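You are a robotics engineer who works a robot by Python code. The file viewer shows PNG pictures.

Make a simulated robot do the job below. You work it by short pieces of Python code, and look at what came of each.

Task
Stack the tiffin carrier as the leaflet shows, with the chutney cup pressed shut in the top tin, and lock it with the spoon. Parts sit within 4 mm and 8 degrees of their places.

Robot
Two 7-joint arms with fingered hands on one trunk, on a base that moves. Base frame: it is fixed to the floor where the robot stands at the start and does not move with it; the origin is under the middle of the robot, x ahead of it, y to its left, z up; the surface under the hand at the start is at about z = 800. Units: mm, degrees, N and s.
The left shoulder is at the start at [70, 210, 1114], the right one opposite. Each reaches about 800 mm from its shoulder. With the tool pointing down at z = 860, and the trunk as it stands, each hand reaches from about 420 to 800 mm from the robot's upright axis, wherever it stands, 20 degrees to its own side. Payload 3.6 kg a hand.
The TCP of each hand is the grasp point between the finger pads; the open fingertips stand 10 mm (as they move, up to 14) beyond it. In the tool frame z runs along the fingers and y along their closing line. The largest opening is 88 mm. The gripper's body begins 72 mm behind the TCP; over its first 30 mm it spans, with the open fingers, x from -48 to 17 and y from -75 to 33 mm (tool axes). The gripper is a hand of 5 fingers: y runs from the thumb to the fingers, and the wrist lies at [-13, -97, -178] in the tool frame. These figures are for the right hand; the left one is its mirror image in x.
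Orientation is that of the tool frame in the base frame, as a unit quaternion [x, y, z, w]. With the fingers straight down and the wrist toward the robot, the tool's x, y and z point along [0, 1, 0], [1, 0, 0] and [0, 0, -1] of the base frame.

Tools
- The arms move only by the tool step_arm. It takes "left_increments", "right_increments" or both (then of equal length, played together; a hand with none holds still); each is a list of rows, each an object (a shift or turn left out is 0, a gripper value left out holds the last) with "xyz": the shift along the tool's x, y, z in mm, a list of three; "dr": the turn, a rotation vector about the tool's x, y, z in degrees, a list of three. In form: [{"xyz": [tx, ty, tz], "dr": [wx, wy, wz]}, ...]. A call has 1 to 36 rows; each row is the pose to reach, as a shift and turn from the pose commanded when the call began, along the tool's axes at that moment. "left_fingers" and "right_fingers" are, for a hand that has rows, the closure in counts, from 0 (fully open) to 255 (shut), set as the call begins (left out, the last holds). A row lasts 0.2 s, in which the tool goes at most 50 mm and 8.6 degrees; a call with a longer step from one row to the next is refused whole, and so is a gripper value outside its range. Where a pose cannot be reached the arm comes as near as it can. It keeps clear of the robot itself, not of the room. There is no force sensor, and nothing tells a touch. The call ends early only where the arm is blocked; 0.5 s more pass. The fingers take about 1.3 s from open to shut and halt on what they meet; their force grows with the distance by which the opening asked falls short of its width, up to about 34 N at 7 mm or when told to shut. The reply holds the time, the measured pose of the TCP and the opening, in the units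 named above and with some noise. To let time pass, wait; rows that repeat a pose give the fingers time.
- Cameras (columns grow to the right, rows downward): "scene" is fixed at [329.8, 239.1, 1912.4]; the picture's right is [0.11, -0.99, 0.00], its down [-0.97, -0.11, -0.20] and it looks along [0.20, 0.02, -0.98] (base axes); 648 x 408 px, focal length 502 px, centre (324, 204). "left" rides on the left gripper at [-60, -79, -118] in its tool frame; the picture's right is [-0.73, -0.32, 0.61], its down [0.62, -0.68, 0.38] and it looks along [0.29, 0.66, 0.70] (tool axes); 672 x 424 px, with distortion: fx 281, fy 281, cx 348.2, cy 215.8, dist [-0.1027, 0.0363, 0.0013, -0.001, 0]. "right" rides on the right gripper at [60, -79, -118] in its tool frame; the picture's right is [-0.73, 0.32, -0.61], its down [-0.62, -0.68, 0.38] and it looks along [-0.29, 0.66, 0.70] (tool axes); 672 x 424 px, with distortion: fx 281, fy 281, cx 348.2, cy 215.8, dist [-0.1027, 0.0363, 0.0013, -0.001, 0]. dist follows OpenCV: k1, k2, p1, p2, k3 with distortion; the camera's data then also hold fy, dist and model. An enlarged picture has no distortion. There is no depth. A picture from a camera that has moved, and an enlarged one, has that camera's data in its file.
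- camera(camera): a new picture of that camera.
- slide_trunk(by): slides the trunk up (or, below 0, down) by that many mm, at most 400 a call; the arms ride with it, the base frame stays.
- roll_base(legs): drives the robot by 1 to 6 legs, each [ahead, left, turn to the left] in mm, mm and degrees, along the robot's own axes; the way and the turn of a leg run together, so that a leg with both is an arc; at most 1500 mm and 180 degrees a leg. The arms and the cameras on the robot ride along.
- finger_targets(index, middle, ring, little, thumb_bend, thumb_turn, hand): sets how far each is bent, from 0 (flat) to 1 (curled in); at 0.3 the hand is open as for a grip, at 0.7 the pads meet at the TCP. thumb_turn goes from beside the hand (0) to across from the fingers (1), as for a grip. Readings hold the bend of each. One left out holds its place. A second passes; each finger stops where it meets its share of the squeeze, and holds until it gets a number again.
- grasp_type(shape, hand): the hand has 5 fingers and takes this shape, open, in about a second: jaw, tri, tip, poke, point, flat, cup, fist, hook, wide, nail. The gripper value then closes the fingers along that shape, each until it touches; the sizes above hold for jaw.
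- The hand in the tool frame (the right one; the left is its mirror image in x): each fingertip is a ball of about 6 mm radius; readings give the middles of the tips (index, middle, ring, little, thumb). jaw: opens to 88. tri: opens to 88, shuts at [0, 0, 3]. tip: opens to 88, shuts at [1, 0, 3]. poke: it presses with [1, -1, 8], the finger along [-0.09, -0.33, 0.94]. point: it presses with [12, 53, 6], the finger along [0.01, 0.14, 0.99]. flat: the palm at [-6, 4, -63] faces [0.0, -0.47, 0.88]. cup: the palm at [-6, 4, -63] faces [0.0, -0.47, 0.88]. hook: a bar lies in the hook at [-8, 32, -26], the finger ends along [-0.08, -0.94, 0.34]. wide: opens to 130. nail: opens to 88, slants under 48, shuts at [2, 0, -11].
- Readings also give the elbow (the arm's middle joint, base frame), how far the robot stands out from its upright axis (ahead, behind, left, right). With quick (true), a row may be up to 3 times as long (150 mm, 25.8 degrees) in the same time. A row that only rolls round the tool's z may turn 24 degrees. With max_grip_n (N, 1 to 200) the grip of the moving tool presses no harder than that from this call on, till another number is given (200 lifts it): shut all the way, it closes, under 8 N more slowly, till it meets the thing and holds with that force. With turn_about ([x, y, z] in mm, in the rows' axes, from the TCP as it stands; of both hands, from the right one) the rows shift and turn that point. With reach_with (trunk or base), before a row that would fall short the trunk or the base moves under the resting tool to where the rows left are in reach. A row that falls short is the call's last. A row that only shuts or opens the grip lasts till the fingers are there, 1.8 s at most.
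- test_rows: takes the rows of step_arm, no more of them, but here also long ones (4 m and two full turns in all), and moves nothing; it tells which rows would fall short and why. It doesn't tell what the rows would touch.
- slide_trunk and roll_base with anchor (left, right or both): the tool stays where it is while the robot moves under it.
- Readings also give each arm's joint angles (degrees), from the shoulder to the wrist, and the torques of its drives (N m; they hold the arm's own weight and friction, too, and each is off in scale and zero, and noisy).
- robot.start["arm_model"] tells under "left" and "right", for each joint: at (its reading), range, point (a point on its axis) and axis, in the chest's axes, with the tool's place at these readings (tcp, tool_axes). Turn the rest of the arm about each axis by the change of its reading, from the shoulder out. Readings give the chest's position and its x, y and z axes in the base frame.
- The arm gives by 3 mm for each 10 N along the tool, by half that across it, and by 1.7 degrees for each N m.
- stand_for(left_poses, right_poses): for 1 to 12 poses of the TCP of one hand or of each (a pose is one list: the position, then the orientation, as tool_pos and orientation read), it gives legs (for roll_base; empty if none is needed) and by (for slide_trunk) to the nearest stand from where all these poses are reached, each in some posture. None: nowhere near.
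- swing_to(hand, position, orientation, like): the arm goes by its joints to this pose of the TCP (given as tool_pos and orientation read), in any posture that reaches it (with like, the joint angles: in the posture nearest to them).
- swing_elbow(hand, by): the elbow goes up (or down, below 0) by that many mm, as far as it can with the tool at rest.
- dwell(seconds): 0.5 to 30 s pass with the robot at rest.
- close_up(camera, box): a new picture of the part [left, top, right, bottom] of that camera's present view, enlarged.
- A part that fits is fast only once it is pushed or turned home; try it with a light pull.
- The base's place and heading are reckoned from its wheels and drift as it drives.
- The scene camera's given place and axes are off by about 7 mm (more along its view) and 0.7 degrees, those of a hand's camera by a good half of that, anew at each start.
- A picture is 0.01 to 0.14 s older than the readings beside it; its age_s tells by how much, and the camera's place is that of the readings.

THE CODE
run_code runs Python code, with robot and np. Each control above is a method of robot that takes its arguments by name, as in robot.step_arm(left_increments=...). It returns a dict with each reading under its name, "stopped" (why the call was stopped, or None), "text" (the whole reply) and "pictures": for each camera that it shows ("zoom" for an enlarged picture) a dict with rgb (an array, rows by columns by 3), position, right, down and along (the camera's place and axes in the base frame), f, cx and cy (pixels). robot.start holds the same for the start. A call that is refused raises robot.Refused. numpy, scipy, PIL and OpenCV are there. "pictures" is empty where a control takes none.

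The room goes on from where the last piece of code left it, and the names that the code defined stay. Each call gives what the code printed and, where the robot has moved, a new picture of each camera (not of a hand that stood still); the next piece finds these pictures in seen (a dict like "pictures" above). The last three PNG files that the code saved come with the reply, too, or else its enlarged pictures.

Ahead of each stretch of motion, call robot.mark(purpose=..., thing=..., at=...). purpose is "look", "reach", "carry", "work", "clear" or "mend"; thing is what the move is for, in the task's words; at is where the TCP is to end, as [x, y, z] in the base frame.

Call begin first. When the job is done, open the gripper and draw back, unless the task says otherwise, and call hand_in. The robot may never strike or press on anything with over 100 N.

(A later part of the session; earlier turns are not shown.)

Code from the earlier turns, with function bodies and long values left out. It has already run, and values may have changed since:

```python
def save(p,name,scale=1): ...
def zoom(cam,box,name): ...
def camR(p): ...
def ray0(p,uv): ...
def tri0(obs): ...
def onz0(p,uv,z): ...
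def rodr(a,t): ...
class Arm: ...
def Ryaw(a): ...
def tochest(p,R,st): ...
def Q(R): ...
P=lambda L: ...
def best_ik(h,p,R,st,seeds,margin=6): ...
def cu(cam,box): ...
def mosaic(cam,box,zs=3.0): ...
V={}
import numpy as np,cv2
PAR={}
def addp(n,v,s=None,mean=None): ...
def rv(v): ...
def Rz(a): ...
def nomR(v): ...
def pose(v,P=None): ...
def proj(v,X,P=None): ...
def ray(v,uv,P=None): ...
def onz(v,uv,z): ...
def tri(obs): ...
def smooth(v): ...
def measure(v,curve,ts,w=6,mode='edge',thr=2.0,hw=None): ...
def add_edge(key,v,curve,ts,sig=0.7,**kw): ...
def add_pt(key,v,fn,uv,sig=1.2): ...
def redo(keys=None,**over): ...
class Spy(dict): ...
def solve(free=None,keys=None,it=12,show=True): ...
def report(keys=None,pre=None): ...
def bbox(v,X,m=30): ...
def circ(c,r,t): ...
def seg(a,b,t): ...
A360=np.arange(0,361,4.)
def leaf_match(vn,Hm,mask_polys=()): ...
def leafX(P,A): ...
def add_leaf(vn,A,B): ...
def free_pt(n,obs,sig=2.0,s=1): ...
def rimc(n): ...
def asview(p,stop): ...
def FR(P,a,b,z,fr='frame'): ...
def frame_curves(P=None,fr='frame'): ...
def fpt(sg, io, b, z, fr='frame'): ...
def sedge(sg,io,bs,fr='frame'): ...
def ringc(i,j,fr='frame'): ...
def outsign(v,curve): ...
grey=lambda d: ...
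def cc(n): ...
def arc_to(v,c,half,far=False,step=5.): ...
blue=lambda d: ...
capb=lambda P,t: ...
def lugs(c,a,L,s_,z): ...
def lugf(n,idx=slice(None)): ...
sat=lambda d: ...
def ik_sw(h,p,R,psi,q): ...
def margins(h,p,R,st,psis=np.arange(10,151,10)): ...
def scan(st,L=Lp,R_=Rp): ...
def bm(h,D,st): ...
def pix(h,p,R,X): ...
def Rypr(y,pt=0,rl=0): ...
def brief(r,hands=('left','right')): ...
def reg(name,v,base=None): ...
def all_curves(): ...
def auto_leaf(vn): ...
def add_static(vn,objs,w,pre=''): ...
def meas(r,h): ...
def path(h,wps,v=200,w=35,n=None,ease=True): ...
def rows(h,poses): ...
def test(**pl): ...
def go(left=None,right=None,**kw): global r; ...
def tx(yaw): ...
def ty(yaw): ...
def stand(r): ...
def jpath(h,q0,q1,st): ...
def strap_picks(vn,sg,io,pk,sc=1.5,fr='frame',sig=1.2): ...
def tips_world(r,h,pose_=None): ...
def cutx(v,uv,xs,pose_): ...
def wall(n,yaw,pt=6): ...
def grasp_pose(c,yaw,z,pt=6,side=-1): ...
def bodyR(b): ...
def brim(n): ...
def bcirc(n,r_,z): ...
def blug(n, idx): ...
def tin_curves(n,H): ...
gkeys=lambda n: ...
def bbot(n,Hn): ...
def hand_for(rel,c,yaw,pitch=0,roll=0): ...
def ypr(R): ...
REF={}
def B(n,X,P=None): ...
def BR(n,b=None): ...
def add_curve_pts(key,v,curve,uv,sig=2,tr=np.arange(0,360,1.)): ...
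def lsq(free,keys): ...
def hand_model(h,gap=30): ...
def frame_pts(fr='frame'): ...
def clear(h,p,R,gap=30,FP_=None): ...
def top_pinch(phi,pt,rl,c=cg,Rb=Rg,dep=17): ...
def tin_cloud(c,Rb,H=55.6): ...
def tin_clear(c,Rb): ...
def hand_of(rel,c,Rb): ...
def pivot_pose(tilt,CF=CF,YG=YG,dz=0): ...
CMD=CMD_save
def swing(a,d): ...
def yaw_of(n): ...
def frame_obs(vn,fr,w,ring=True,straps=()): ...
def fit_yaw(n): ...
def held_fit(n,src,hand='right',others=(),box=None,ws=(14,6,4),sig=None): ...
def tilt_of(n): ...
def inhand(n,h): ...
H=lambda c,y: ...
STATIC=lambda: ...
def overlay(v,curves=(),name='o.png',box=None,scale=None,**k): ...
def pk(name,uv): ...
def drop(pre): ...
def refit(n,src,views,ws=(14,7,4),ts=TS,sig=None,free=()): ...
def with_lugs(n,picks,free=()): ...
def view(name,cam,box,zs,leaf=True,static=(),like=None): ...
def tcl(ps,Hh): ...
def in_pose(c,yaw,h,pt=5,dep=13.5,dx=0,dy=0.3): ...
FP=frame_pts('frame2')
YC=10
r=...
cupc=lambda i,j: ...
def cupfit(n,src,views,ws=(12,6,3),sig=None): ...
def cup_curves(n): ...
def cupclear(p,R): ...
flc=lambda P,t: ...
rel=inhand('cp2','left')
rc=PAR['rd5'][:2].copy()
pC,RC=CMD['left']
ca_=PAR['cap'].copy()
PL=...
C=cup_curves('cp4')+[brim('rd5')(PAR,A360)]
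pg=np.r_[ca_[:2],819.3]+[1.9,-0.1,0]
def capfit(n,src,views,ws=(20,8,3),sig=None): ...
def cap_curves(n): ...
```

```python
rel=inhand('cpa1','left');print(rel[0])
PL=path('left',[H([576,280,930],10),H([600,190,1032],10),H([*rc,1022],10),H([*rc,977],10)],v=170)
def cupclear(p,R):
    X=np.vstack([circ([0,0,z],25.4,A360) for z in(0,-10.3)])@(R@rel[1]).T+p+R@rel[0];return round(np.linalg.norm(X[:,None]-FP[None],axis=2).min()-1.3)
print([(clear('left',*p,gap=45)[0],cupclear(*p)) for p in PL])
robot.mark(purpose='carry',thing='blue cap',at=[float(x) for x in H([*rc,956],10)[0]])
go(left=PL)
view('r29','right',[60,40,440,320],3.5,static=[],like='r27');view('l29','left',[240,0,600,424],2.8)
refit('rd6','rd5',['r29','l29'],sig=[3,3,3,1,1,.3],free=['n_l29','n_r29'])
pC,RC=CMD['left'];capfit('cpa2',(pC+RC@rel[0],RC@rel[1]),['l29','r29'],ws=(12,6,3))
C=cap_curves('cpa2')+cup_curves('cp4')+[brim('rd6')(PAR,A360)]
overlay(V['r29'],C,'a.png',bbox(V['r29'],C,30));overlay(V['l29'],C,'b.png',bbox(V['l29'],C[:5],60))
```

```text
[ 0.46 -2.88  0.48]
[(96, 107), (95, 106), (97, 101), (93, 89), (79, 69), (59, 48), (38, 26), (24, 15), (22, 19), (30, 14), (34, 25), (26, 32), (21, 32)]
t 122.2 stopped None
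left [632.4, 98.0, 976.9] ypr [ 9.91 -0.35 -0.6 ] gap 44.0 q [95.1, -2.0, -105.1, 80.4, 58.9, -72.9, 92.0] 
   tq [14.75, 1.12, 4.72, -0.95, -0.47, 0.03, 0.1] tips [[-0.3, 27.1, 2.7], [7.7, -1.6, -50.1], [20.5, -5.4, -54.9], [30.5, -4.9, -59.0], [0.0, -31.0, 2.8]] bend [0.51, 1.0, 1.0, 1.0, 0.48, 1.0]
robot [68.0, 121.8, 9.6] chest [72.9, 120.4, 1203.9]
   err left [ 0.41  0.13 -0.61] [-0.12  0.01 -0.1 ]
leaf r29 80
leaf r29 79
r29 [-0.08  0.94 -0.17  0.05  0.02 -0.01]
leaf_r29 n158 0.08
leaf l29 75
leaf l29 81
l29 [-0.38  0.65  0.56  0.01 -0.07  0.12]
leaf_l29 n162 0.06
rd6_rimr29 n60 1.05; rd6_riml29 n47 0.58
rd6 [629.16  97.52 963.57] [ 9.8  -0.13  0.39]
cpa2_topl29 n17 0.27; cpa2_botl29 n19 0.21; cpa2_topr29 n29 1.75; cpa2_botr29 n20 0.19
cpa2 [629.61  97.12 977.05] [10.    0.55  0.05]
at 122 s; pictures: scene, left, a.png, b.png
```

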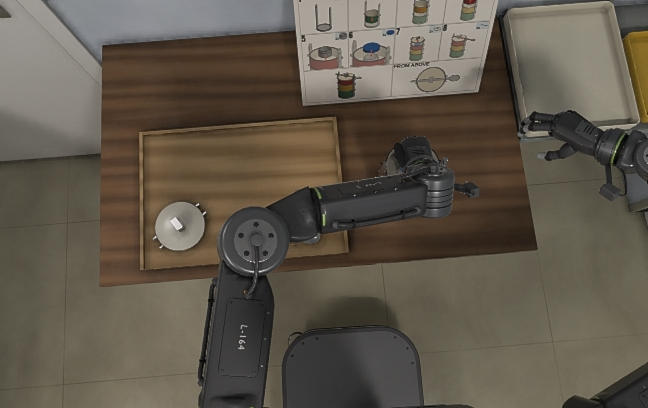

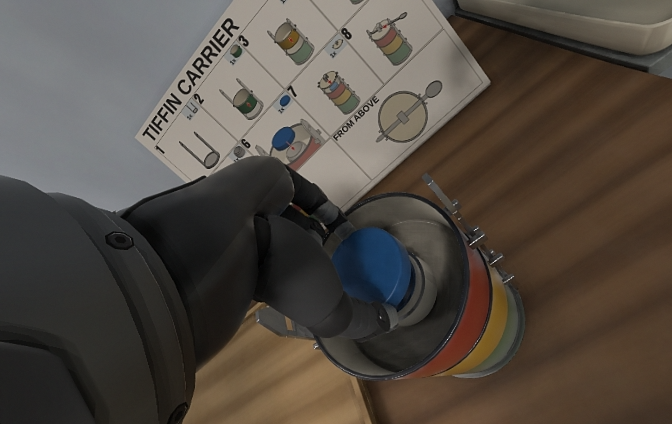

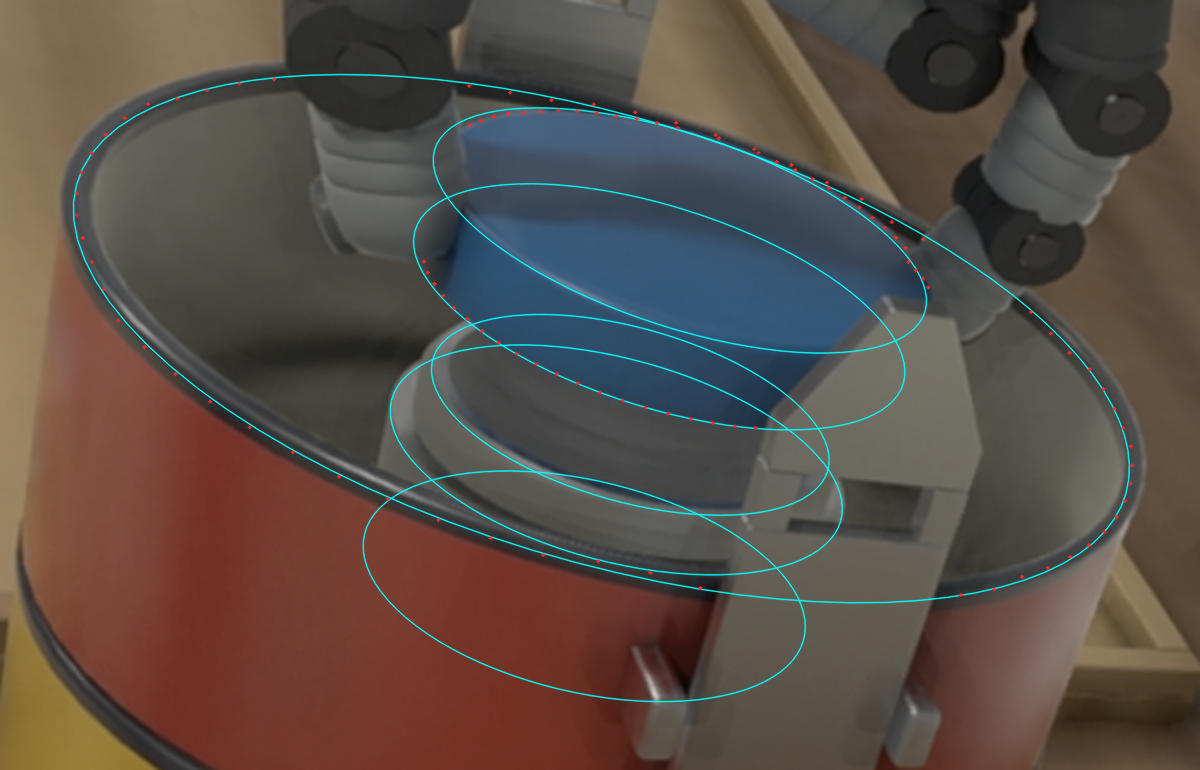

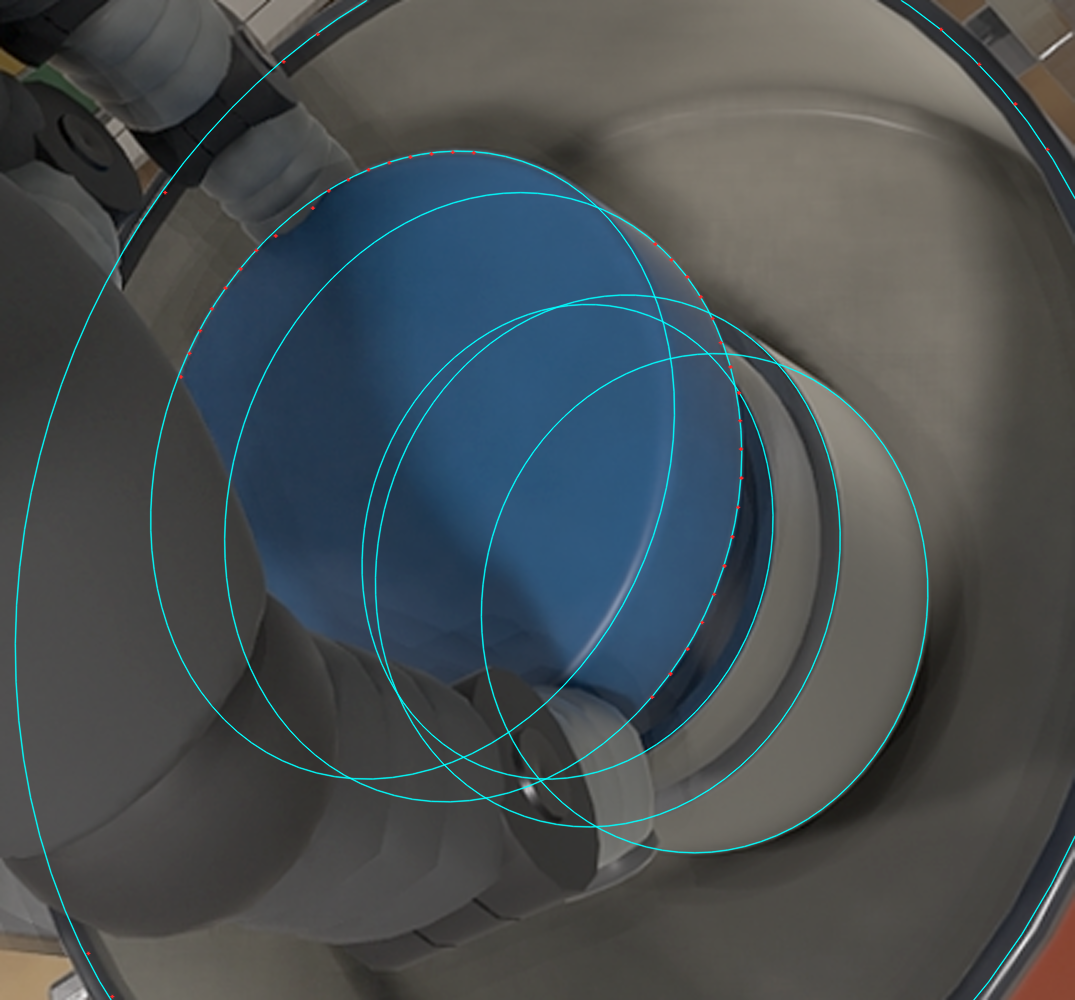

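```python
import inspect
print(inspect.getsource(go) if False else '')
rel=inhand('cpa2','left')
print(rel)
print(CMD)
rc=(629.1,97.8)
print(H([*rc,957],10))
p1=robot.camera(camera='left'); p2=robot.camera(camera='right')
from PIL import Image
Image.fromarray(p1['pictures']['left']['rgb']).save('a.png')
Image.fromarray(p2['pictures']['right']['rgb']).save('b.png')
print(p2['text'][:1500])
```

```text
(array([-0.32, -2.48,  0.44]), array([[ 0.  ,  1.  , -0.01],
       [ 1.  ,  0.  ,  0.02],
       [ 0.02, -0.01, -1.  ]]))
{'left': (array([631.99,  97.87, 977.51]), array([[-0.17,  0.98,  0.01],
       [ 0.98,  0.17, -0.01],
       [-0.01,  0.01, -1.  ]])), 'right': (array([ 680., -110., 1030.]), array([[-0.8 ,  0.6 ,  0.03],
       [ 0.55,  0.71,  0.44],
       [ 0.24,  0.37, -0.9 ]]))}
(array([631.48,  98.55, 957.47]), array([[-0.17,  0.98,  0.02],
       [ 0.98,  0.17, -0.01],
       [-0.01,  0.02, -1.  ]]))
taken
at 122 s; pictures: a.png, b.png
```

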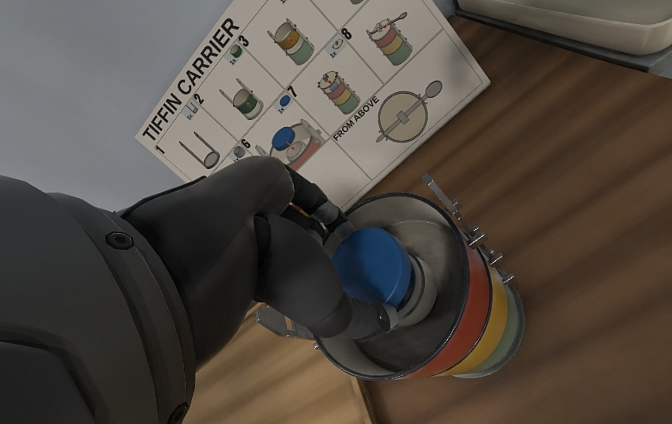

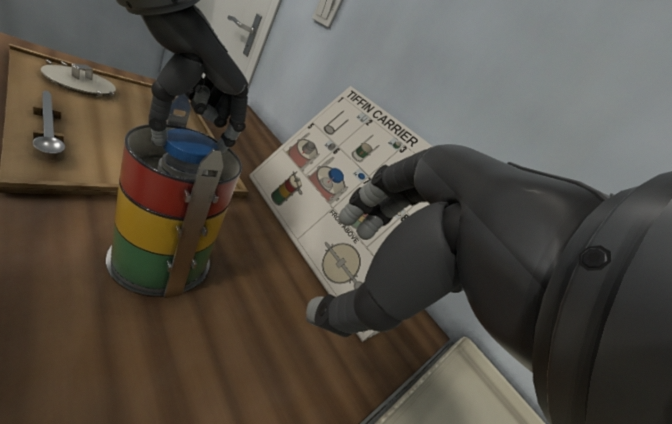

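```python
z1=robot.close_up(camera='left',box=[210,0,500,190])
Image.fromarray(z1['pictures']['zoom']['rgb']).save('a.png')
z2=robot.close_up(camera='right',box=[110,90,270,200])
Image.fromarray(z2['pictures']['zoom']['rgb']).save('b.png')
z3=robot.close_up(camera='right',box=[240,80,440,320])
Image.fromarray(z3['pictures']['zoom']['rgb']).save('c.png')
print(PAR['cpa2'],PAR['cp4'])
```

```text
[629.61  97.12 977.05  -0.05   0.55  -0.  ] [629.08  97.81 951.     0.     0.     0.  ]
at 122 s; pictures: a.png, b.png, c.png
```

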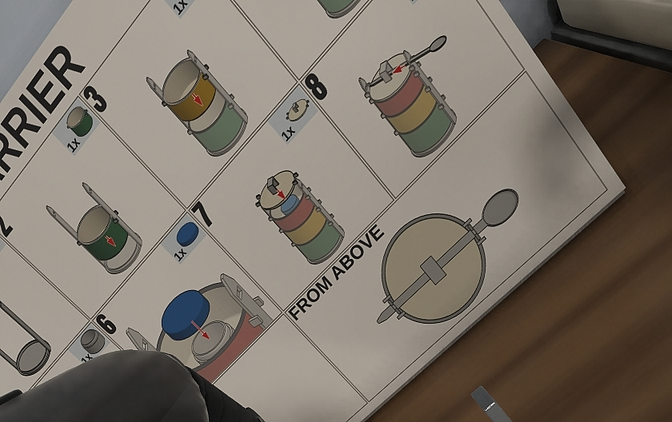

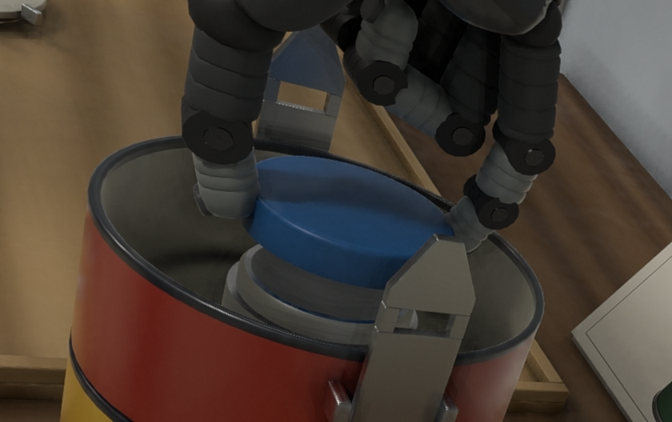

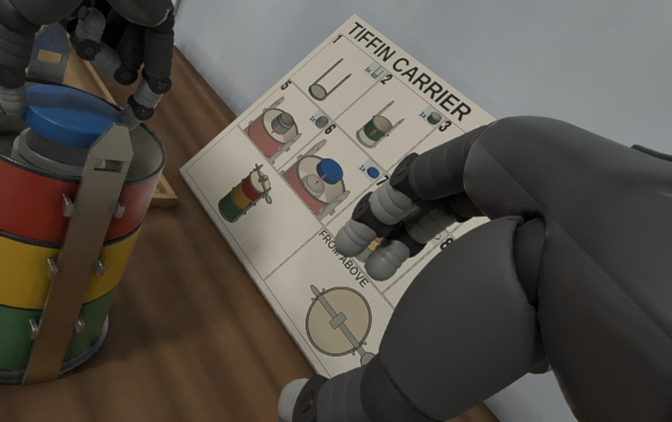

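```python
p,R=H([*rc,957],10)
robot.mark(purpose='carry',thing='chutney cup cap',at=[float(x) for x in p])
pa=H([*rc,966],10)
rows=path('left',[pa],v=25)
print(len(rows))
import inspect
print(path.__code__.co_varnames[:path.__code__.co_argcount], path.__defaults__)
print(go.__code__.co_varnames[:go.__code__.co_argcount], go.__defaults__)
print(rows)
```

```text
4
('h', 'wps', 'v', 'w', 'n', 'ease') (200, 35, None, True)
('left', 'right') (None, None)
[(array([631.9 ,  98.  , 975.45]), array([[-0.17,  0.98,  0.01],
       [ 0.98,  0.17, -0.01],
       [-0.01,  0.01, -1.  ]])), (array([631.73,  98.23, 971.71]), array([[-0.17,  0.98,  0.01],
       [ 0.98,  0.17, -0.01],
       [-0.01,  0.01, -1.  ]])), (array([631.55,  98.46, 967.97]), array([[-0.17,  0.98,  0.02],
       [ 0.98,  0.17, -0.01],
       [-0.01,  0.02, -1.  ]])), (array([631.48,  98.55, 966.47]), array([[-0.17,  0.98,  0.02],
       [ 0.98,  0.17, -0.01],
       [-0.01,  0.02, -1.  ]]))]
at 122 s; pictures: none, as the robot has not moved
```

```python
go(left=path('left',[H([*rc,966],10),H([*rc,957],10)],v=20))
print(r['left'] if 'left' in r else r.keys())
z2=robot.close_up(camera='right',box=[125,105,255,190])
Image.fromarray(z2['pictures']['zoom']['rgb']).save('b.png')
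z1=robot.close_up(camera='left',box=[300,200,490,360])
Image.fromarray(z1['pictures']['zoom']['rgb']).save('a.png')
```

```text
Traceback (most recent call last):
  File "code96", line 1, in <module>
    go(left=path('left',[H([*rc,966],10),H([*rc,957],10)],v=20))
    ~~^^^^^^^^^^^^^^^^^^^^^^^^^^^^^^^^^^^^^^^^^^^^^^^^^^^^^^^^^^
  File "code26", line 37, in go
    r=robot.step_arm(**{h+'_increments':rows(h,p) for h,p in pl.items()},**kw)
                                        ~~~~^^^^^
TypeError: 'list' object is not callable
at 122 s; pictures: none, as the robot has not moved
```

```python
import dis
from scipy.spatial.transform import Rotation as _Rot
def rows(h,poses):
    p0,R0=CMD[h]
    return [dict(xyz=[float(x) for x in R0.T@(np.asarray(p)-p0)],dr=[float(x) for x in np.degrees(_Rot.from_matrix(R0.T@R).as_rotvec())]) for p,R in poses]
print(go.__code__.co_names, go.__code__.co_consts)
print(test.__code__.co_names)
pl_=path('left',[H([*rc,966],10),H([*rc,957],10)],v=20)
print(rows('left',pl_)[-1],len(pl_))
print(CMD['left'][0])
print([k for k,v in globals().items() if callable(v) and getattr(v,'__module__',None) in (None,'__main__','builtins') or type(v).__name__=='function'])
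```

```text
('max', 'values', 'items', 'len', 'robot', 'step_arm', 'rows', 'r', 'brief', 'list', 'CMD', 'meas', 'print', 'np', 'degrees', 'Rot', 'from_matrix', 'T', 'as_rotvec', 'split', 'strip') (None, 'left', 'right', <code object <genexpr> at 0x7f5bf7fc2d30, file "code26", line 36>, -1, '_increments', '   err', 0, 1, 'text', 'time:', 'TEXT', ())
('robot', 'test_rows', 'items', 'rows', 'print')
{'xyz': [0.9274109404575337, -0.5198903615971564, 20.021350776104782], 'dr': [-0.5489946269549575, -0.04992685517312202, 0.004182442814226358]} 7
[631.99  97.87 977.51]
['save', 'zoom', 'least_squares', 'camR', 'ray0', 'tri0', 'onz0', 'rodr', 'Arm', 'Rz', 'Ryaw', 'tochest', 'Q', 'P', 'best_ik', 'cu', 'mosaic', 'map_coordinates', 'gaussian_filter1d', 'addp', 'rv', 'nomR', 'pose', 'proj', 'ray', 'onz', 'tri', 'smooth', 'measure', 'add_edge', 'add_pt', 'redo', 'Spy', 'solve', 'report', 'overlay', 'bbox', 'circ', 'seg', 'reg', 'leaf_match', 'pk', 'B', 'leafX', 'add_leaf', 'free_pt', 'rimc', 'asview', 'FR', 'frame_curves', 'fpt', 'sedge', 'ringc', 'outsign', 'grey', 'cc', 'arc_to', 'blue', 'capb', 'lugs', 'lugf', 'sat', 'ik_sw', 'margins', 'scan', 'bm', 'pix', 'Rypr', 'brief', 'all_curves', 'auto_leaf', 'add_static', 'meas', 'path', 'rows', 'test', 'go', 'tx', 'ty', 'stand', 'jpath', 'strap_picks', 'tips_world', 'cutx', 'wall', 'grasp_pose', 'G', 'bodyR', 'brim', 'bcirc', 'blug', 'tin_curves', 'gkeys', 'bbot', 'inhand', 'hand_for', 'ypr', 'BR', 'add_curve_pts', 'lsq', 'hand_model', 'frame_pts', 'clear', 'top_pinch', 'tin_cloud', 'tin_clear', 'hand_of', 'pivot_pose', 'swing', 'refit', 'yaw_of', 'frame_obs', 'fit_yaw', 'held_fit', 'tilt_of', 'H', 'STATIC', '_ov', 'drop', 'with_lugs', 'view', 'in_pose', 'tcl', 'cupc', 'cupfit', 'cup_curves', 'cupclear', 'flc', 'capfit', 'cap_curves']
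at 122 s; pictures: none, as the robot has not moved
```

```python
go(left=pl_)
z2=robot.close_up(camera='right',box=[125,105,255,190])
Image.fromarray(z2['pictures']['zoom']['rgb']).save('b.png')
z1=robot.close_up(camera='left',box=[300,200,490,360])
Image.fromarray(z1['pictures']['zoom']['rgb']).save('a.png')
```

```text
t 124.0 stopped None
left [631.1, 97.7, 957.3] ypr [ 9.91 -0.69 -0.47] gap 44.0 q [90.3, -1.6, -103.5, 80.2, 53.4, -74.1, 92.1] 
   tq [14.52, 0.36, 4.45, -0.85, -0.48, 0.08, 0.01] tips [[-0.3, 27.1, 2.7], [7.7, -1.6, -50.1], [20.5, -5.4, -54.9], [30.5, -4.9, -59.0], [0.0, -31.0, 2.8]] bend [0.51, 1.0, 1.0, 1.0, 0.48, 1.0]
robot [68.0, 121.8, 9.6] chest [73.2, 120.8, 1206.5]
   err left [-0.38 -0.85 -0.17] [ 0.02  0.25 -0.09]
at 124 s; pictures: scene, left, b.png, a.png
```

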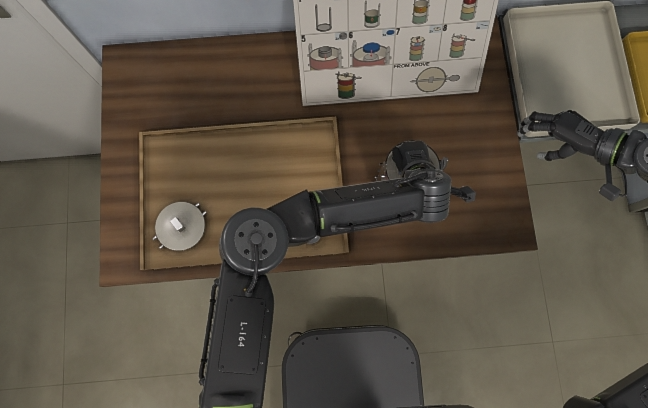

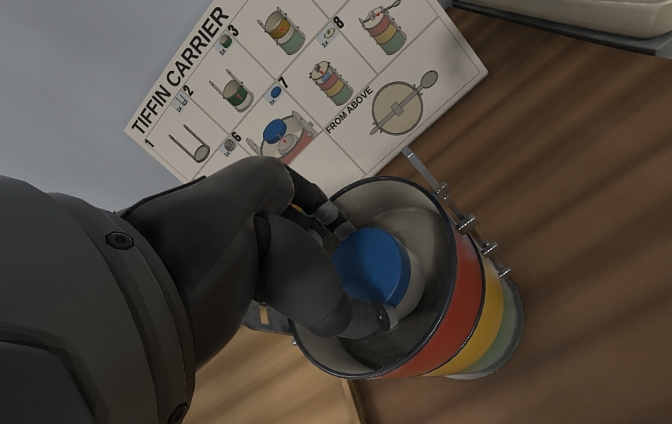

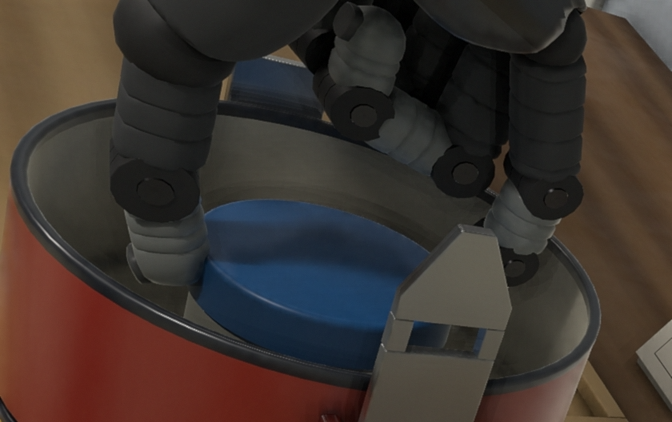

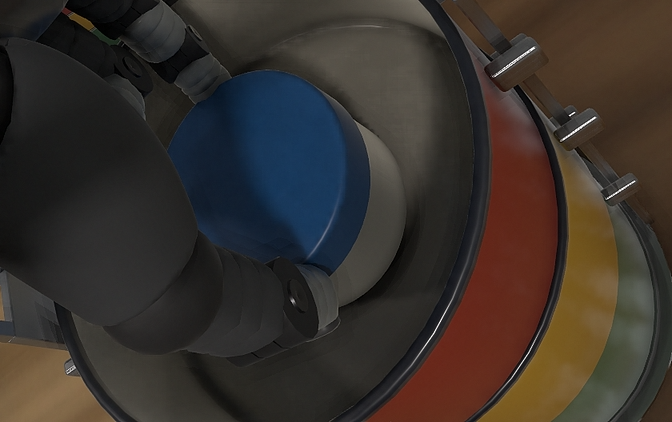

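```python
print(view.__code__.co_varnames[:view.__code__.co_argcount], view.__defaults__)
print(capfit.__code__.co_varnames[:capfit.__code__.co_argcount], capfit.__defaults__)
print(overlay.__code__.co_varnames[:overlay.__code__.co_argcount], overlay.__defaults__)
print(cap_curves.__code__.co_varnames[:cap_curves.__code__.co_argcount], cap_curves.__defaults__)
print(list(V.keys())[-12:])
view('r60','right',[60,40,440,320],3.5,like='r29')
view('l60','left',[240,0,600,424],2.8)
capfit('cpb1',(np.array([*rc,957.]),np.eye(3)),['r60','l60'],[8,4,3])
print(PAR['cpb1'])
```

```text
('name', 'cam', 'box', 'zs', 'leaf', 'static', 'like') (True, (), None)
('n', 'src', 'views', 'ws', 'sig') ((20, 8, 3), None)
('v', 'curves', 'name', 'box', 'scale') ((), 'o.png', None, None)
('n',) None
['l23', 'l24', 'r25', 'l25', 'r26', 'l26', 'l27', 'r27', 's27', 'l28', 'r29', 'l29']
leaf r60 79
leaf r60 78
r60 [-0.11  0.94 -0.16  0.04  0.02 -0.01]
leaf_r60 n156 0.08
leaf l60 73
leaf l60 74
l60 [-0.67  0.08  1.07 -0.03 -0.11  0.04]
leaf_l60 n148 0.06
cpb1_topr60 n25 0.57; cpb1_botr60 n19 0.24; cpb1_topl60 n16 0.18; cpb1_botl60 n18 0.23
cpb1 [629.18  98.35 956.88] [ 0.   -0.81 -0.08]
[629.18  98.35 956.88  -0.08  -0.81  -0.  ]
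at 124 s; pictures: 596_zoom.png, 597_zoom.png, 598_zoom.png
```

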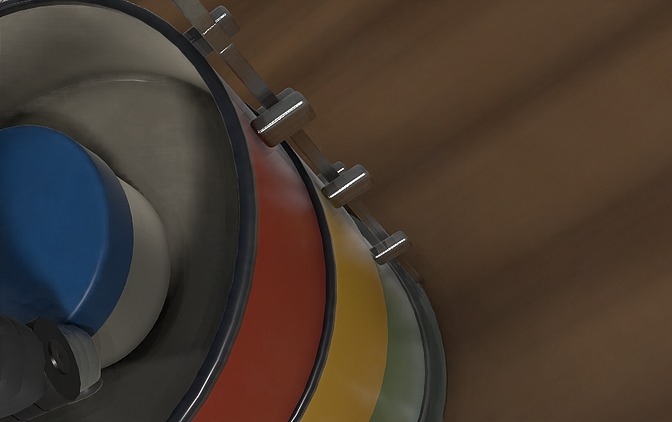

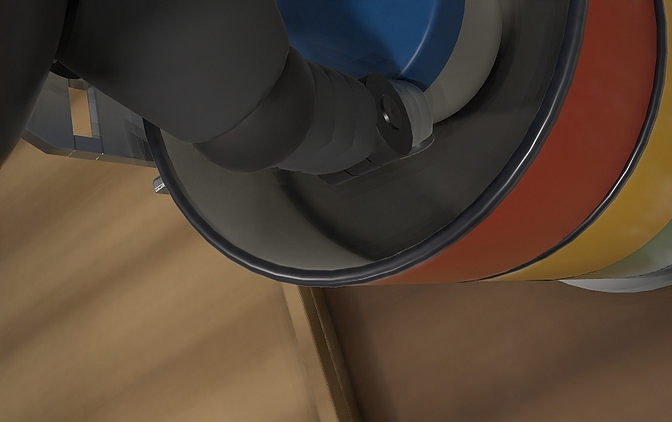

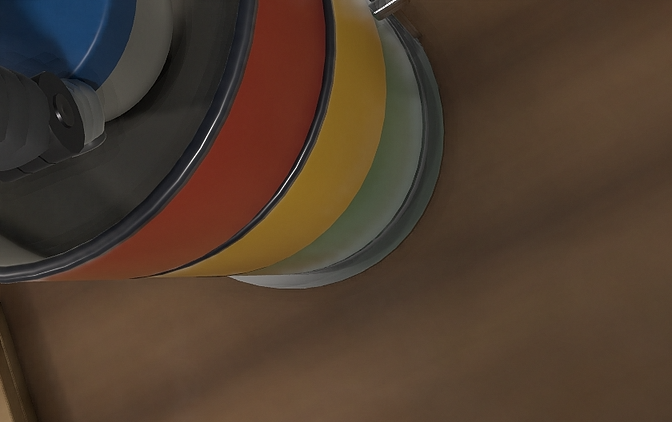

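```python
rel=inhand('cpb1','left'); print(rel[0])
p0,R0=CMD['left']
pp=p0+np.array([0,-0.4,-6.5])
robot.mark(purpose='work',thing='press the cap shut on the chutney cup',at=[float(x) for x in pp])
go(left=path('left',[(pp,R0)],v=8),left_fingers=255,max_grip_n=18)
view('r61','right',[60,40,440,320],3.5,like='r29')
view('l61','left',[240,0,600,424],2.8)
capfit('cpb2',(np.array([*rc,955.5]),np.eye(3)),['r61','l61'],[10,5,3])
z2=robot.close_up(camera='right',box=[125,105,255,190])
Image.fromarray(z2['pictures']['zoom']['rgb']).save('b.png')
z1=robot.close_up(camera='left',box=[300,200,490,360])
Image.fromarray(z1['pictures']['zoom']['rgb']).save('a.png')
```

```text
[ 0.21 -2.32  0.55]
t 125.4 stopped None
left [631.3, 97.4, 954.2] ypr [-0.09  0.16 -0.05] gap 41.0 q [89.5, -1.5, -102.4, 80.0, 52.5, -74.7, 91.4] 
   tq [10.4, 0.07, 2.25, -0.2, 0.29, 0.11, -0.04] tips [[-0.5, 25.7, 3.6], [7.7, -1.6, -50.1], [20.9, -4.1, -54.5], [30.8, -4.4, -58.7], [1.1, -30.7, 2.7]] bend [0.52, 1.0, 1.0, 1.0, 0.52, 1.0]
robot [68.0, 121.8, 9.6] chest [72.7, 121.5, 1200.8]
   err left [-0.18 -0.75  3.23] [-0.05  0.16 -0.09]
leaf r61 79
leaf r61 80
r61 [-0.08  0.97 -0.19  0.04  0.02 -0.01]
leaf_r61 n160 0.07
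leaf l61 72
leaf l61 74
l61 [-1.25 -0.33 -0.09 -0.05  0.06  0.  ]
leaf_l61 n148 0.07
cpb2_topr61 n26 0.46; cpb2_botr61 n19 0.57; cpb2_topl61 n17 0.27; cpb2_botl61 n18 0.22
cpb2 [629.59  98.42 956.42] [-0.   -0.7   0.09]
at 125 s; pictures: scene, left, b.png, a.png
```

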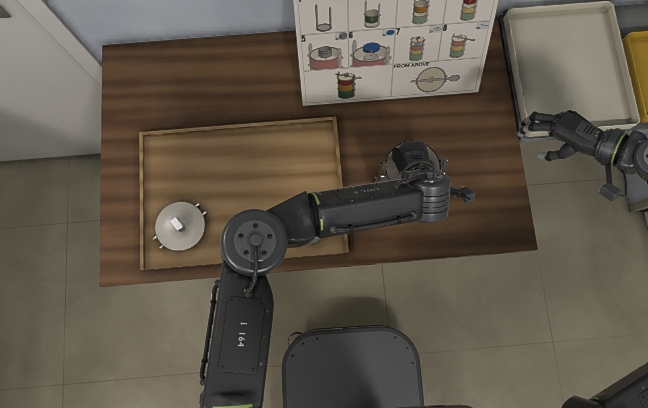

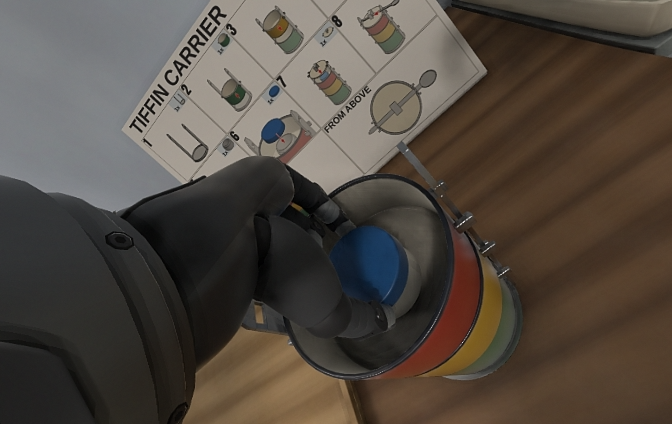

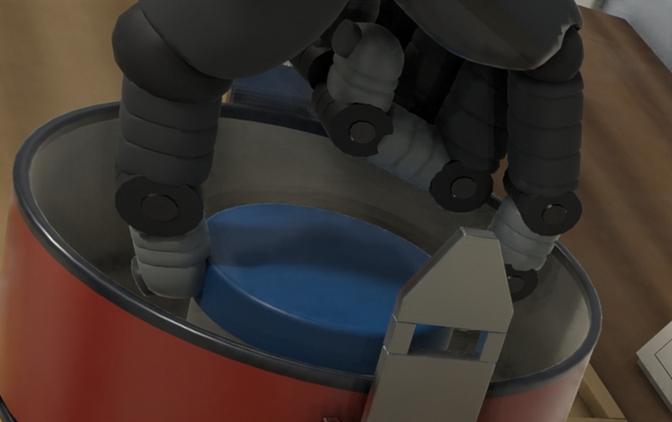

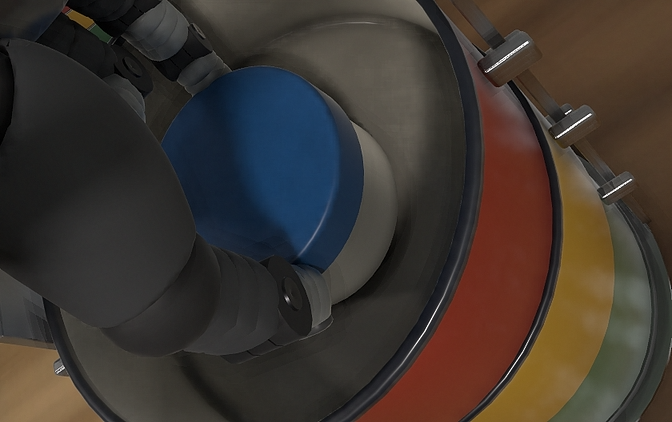

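```python
import types, dis
def _gl(co):
    s=set()
    for i in dis.get_instructions(co):
        if i.opname in('LOAD_GLOBAL','LOAD_NAME'): s.add(i.argval)
    for c in co.co_consts:
        if isinstance(c,types.CodeType): s|=_gl(c)
    return s
USED={}
for k_,v_ in list(globals().items()):
    if isinstance(v_,types.FunctionType) and v_.__globals__ is globals():
        for n_ in _gl(v_.__code__):
            if n_ in globals() and not callable(globals()[n_]) and not isinstance(globals()[n_],types.ModuleType): USED.setdefault(n_,[]).append(k_)
for k_,v_ in USED.items(): print(k_,v_[:8])
```

```text
robot ['zoom', 'cu', 'test', 'go']
R0 ['Ryaw', 'Rypr', 'brief', 'ypr']
ARM ['best_ik', 'ik_sw', 'margins', 'jpath']
PAR ['addp', 'pose', 'measure', 'solve', 'report', 'B', 'free_pt', 'frame_curves']
PRI ['addp', 'solve', 'lsq', 'fit_yaw', 'with_lugs']
OBS ['add_edge', 'add_pt', 'redo', 'solve', 'report', 'add_leaf', 'gkeys', 'add_curve_pts']
OV ['overlay', 'pk', 'with_lugs']
V ['reg', 'leaf_match', 'leafX', 'add_leaf', 'free_pt', 'asview', 'auto_leaf', 'add_static']
ps ['bm']
Dc ['pix']
MOUNT ['pix']
Kc ['pix']
LOG ['brief']
A360 ['all_curves', 'tin_curves', 'cup_curves', 'cupclear', 'cap_curves']
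TS ['add_static']
TSr ['add_static']
CMD ['path', 'rows', 'go', 'tips_world', 'inhand']
r ['go']
side ['G']
pt ['G']
REF ['BR', 'refit', 'fit_yaw', 'cupfit', 'capfit']
FP ['clear', 'tin_clear', 'tcl', 'cupclear']
PHI ['pivot_pose']
rs ['swing']
R3 ['swing']
c3 ['swing']
rel ['H', 'tcl', 'cupclear']
at 125 s; pictures: none, as the robot has not moved
```

```python
R0=np.array([[0,1,0],[1,0,0],[0,0,-1.]])
print(ypr(CMD['left'][1]), Ryaw(10))
pc_,Rc_=CMD['left']
pp=pc_+np.array([0,0,-4.5])
go(left=path('left',[(pp,Rc_)],v=8),left_fingers=255,max_grip_n=24)
view('r62','right',[60,40,440,320],3.5,like='r29')
view('l62','left',[240,0,600,424],2.8)
capfit('cpb3',(np.array([*rc,955.5]),np.eye(3)),['r62','l62'],[10,5,3])
z2=robot.close_up(camera='right',box=[125,105,255,190])
Image.fromarray(z2['pictures']['zoom']['rgb']).save('b.png')
z1=robot.close_up(camera='left',box=[300,200,490,360])
Image.fromarray(z1['pictures']['zoom']['rgb']).save('a.png')
```

```text
[10.   -0.93 -0.53] [[-0.17  0.98  0.  ]
 [ 0.98  0.17  0.  ]
 [ 0.    0.   -1.  ]]
t 126.4 stopped None
left [631.2, 97.7, 952.7] ypr [ 9.98 -1.01 -0.5 ] gap 39.0 q [89.1, -1.6, -102.4, 79.7, 52.3, -74.5, 91.4] 
   tq [8.0, 0.14, 0.74, -0.27, 0.48, 0.28, -0.02] tips [[-2.3, 26.2, 3.3], [7.7, -1.6, -50.1], [20.9, -4.1, -54.5], [30.8, -4.4, -58.7], [1.1, -30.7, 2.7]] bend [0.52, 1.0, 1.0, 1.0, 0.55, 1.0]
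robot [68.0, 121.8, 9.6] chest [71.0, 121.4, 1201.6]
   err left [-0.28 -0.45  6.23] [ 0.05 -0.07 -0.02]
leaf r62 76
leaf r62 78
r62 [-0.17  0.2   0.24 -0.01 -0.03  0.05]
leaf_r62 n156 0.06
leaf l62 72
leaf l62 74
l62 [-0.2   0.62 -0.32  0.02  0.04  0.08]
leaf_l62 n148 0.06
cpb3_topr62 n26 0.31; cpb3_botr62 n18 1.11; cpb3_topl62 n16 0.55; cpb3_botl62 n17 0.26
cpb3 [629.47  97.78 955.62] [ 0.01 -1.09 -1.05]
at 126 s; pictures: scene, b.png, a.png
```

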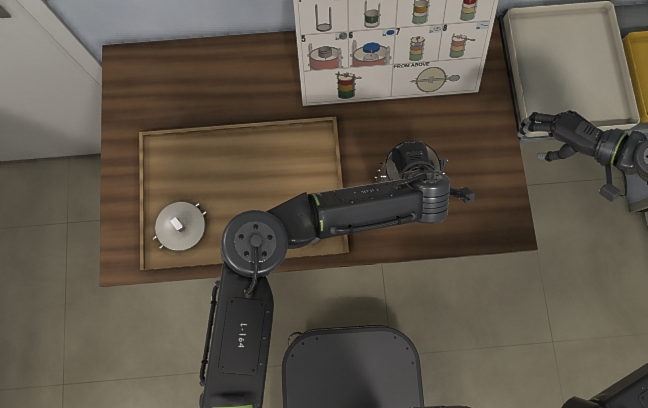

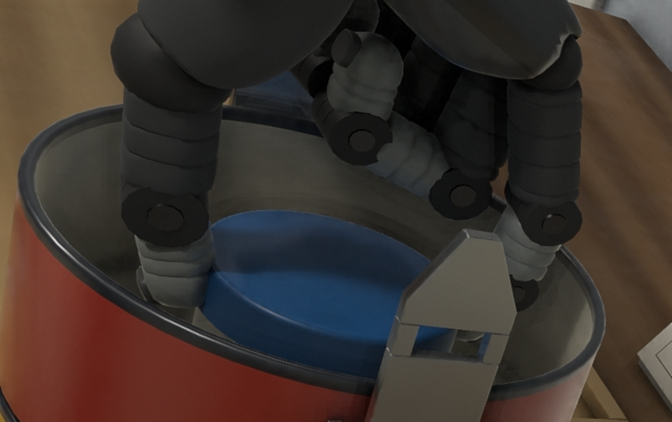

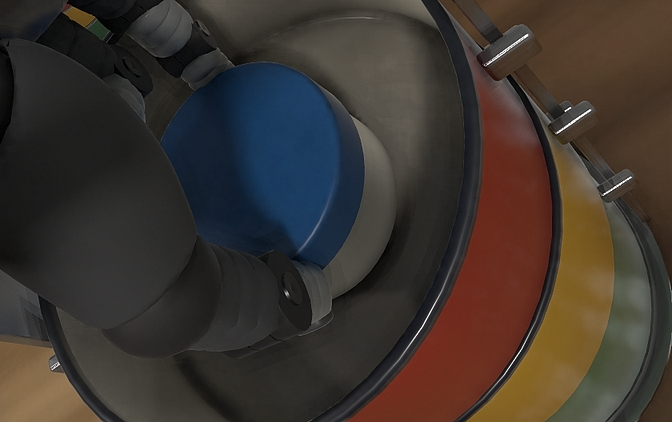

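```python
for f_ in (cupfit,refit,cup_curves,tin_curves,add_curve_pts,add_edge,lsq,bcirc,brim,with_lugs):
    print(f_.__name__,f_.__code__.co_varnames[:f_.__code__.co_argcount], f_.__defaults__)
print([k for k in PAR.keys()])
for k_ in ('cupg','capg','ting'):
    if k_ in PAR: print(k_,PAR[k_])
for nm,vs in (('rd60',['r60','l60']),('rd61',['r61','l61']),('rd62',['r62','l62'])):
    try:
        refit(nm,'rd6',vs)
    except Exception as e: print('ERR',e)
```

```text
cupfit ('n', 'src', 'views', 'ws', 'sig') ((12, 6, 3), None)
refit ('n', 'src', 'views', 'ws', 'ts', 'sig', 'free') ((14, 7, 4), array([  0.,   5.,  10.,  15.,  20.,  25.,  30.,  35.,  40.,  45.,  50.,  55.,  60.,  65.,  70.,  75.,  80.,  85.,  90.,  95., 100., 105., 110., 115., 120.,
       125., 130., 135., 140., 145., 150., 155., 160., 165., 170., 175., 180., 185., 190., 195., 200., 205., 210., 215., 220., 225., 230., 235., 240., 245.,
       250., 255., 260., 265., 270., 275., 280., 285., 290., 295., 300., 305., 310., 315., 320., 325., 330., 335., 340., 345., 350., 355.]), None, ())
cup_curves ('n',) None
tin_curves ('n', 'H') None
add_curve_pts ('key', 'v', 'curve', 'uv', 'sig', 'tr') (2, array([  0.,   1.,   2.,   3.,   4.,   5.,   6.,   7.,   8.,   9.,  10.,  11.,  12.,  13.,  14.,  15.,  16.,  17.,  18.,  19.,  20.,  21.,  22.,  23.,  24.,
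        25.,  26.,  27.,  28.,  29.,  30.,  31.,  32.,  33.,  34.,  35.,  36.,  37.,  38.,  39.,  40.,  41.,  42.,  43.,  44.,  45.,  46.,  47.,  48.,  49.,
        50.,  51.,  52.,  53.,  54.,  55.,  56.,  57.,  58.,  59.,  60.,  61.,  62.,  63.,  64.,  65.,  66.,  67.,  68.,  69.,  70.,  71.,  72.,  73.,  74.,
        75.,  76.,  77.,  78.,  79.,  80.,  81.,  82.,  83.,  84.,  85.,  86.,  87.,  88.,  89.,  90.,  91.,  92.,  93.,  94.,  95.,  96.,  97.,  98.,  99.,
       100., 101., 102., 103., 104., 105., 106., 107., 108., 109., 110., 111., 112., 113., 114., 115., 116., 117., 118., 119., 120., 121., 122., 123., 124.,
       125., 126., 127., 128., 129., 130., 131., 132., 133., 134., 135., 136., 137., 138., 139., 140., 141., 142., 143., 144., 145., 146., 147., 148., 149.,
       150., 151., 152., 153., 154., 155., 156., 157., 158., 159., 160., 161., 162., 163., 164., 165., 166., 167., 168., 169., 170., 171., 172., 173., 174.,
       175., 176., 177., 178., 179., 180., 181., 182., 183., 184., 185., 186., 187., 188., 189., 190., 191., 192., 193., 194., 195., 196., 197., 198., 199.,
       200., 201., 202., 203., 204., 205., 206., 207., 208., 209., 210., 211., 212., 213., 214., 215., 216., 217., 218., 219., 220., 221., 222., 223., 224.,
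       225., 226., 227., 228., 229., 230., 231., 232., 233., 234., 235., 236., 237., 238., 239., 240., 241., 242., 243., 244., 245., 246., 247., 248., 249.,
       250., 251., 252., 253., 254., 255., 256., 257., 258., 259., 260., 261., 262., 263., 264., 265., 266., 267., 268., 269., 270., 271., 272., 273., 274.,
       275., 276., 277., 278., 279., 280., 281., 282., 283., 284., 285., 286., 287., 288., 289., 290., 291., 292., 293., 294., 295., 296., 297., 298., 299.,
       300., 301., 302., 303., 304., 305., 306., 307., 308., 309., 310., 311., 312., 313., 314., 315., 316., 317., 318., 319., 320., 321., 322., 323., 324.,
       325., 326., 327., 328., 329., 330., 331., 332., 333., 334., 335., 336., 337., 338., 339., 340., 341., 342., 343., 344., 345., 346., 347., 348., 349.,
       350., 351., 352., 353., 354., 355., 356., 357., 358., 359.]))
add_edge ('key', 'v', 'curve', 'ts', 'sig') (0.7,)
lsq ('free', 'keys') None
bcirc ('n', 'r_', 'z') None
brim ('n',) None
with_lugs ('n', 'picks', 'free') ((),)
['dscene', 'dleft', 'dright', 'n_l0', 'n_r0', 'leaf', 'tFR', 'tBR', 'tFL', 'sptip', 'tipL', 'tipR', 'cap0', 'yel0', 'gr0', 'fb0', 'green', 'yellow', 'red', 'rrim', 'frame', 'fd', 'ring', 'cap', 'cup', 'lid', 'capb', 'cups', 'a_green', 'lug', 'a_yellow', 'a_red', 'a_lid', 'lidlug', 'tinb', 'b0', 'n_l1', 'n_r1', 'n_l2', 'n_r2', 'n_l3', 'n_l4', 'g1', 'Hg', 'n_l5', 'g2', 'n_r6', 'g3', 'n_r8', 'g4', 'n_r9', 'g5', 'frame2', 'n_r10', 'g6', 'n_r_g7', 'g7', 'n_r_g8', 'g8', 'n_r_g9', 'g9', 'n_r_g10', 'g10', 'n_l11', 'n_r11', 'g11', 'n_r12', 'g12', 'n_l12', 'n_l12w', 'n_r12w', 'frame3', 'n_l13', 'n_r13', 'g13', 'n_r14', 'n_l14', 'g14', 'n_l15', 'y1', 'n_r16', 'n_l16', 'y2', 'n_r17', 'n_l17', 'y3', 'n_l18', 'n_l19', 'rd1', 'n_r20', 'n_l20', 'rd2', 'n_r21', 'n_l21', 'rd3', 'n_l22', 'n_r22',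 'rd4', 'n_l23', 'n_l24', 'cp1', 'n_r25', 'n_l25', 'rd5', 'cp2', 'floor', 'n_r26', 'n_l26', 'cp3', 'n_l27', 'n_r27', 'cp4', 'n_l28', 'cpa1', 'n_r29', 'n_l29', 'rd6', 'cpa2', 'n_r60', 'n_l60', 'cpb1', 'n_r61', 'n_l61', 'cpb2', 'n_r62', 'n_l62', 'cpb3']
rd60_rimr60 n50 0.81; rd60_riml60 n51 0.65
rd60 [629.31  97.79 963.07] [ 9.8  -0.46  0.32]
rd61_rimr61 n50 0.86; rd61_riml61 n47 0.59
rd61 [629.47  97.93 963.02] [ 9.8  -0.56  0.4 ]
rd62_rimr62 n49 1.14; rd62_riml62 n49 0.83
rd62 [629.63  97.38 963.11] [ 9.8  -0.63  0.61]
at 126 s; pictures: none, as the robot has not moved
```

```python
print(PAR['cap'],PAR['capb'],PAR['cup'],PAR['cups'])
cv=cap_curves('cpb3')+cup_curves('cp4')
overlay('r62',cv,'a.png',bbox('r62',cv,25) if bbox.__code__.co_argcount>2 else bbox('r62',cv))
overlay('l62',cv,'b.png',bbox('l62',cv,25) if bbox.__code__.co_argcount>2 else bbox('l62',cv))
z2=robot.close_up(camera='right',box=[150,135,230,186])
Image.fromarray(z2['pictures']['zoom']['rgb']).save('c.png')
```

```text
[574.71 283.69 818.4   25.2 ] [808.14  25.4 ] [532.48 366.89 835.75  20.93] [829.32  23.95 805.    24.  ]
Traceback (most recent call last):
  File "code104", line 3, in <module>
    overlay('r62',cv,'a.png',bbox('r62',cv,25) if bbox.__code__.co_argcount>2 else bbox('r62',cv))
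                             ~~~~^^^^^^^^^^^^^
TypeError: string indices must be integers, not 'str'
at 126 s; pictures: none, as the robot has not moved
```

```python
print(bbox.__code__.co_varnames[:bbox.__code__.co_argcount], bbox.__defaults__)
cv=cap_curves('cpb3')+cup_curves('cp4')
overlay(V['r62'],cv,'a.png',bbox(V['r62'],cv,25))
overlay(V['l62'],cv,'b.png',bbox(V['l62'],cv,25))
z2=robot.close_up(camera='right',box=[150,135,230,186])
Image.fromarray(z2['pictures']['zoom']['rgb']).save('c.png')
```

```text
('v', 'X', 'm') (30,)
at 126 s; pictures: a.png, b.png, c.png
```

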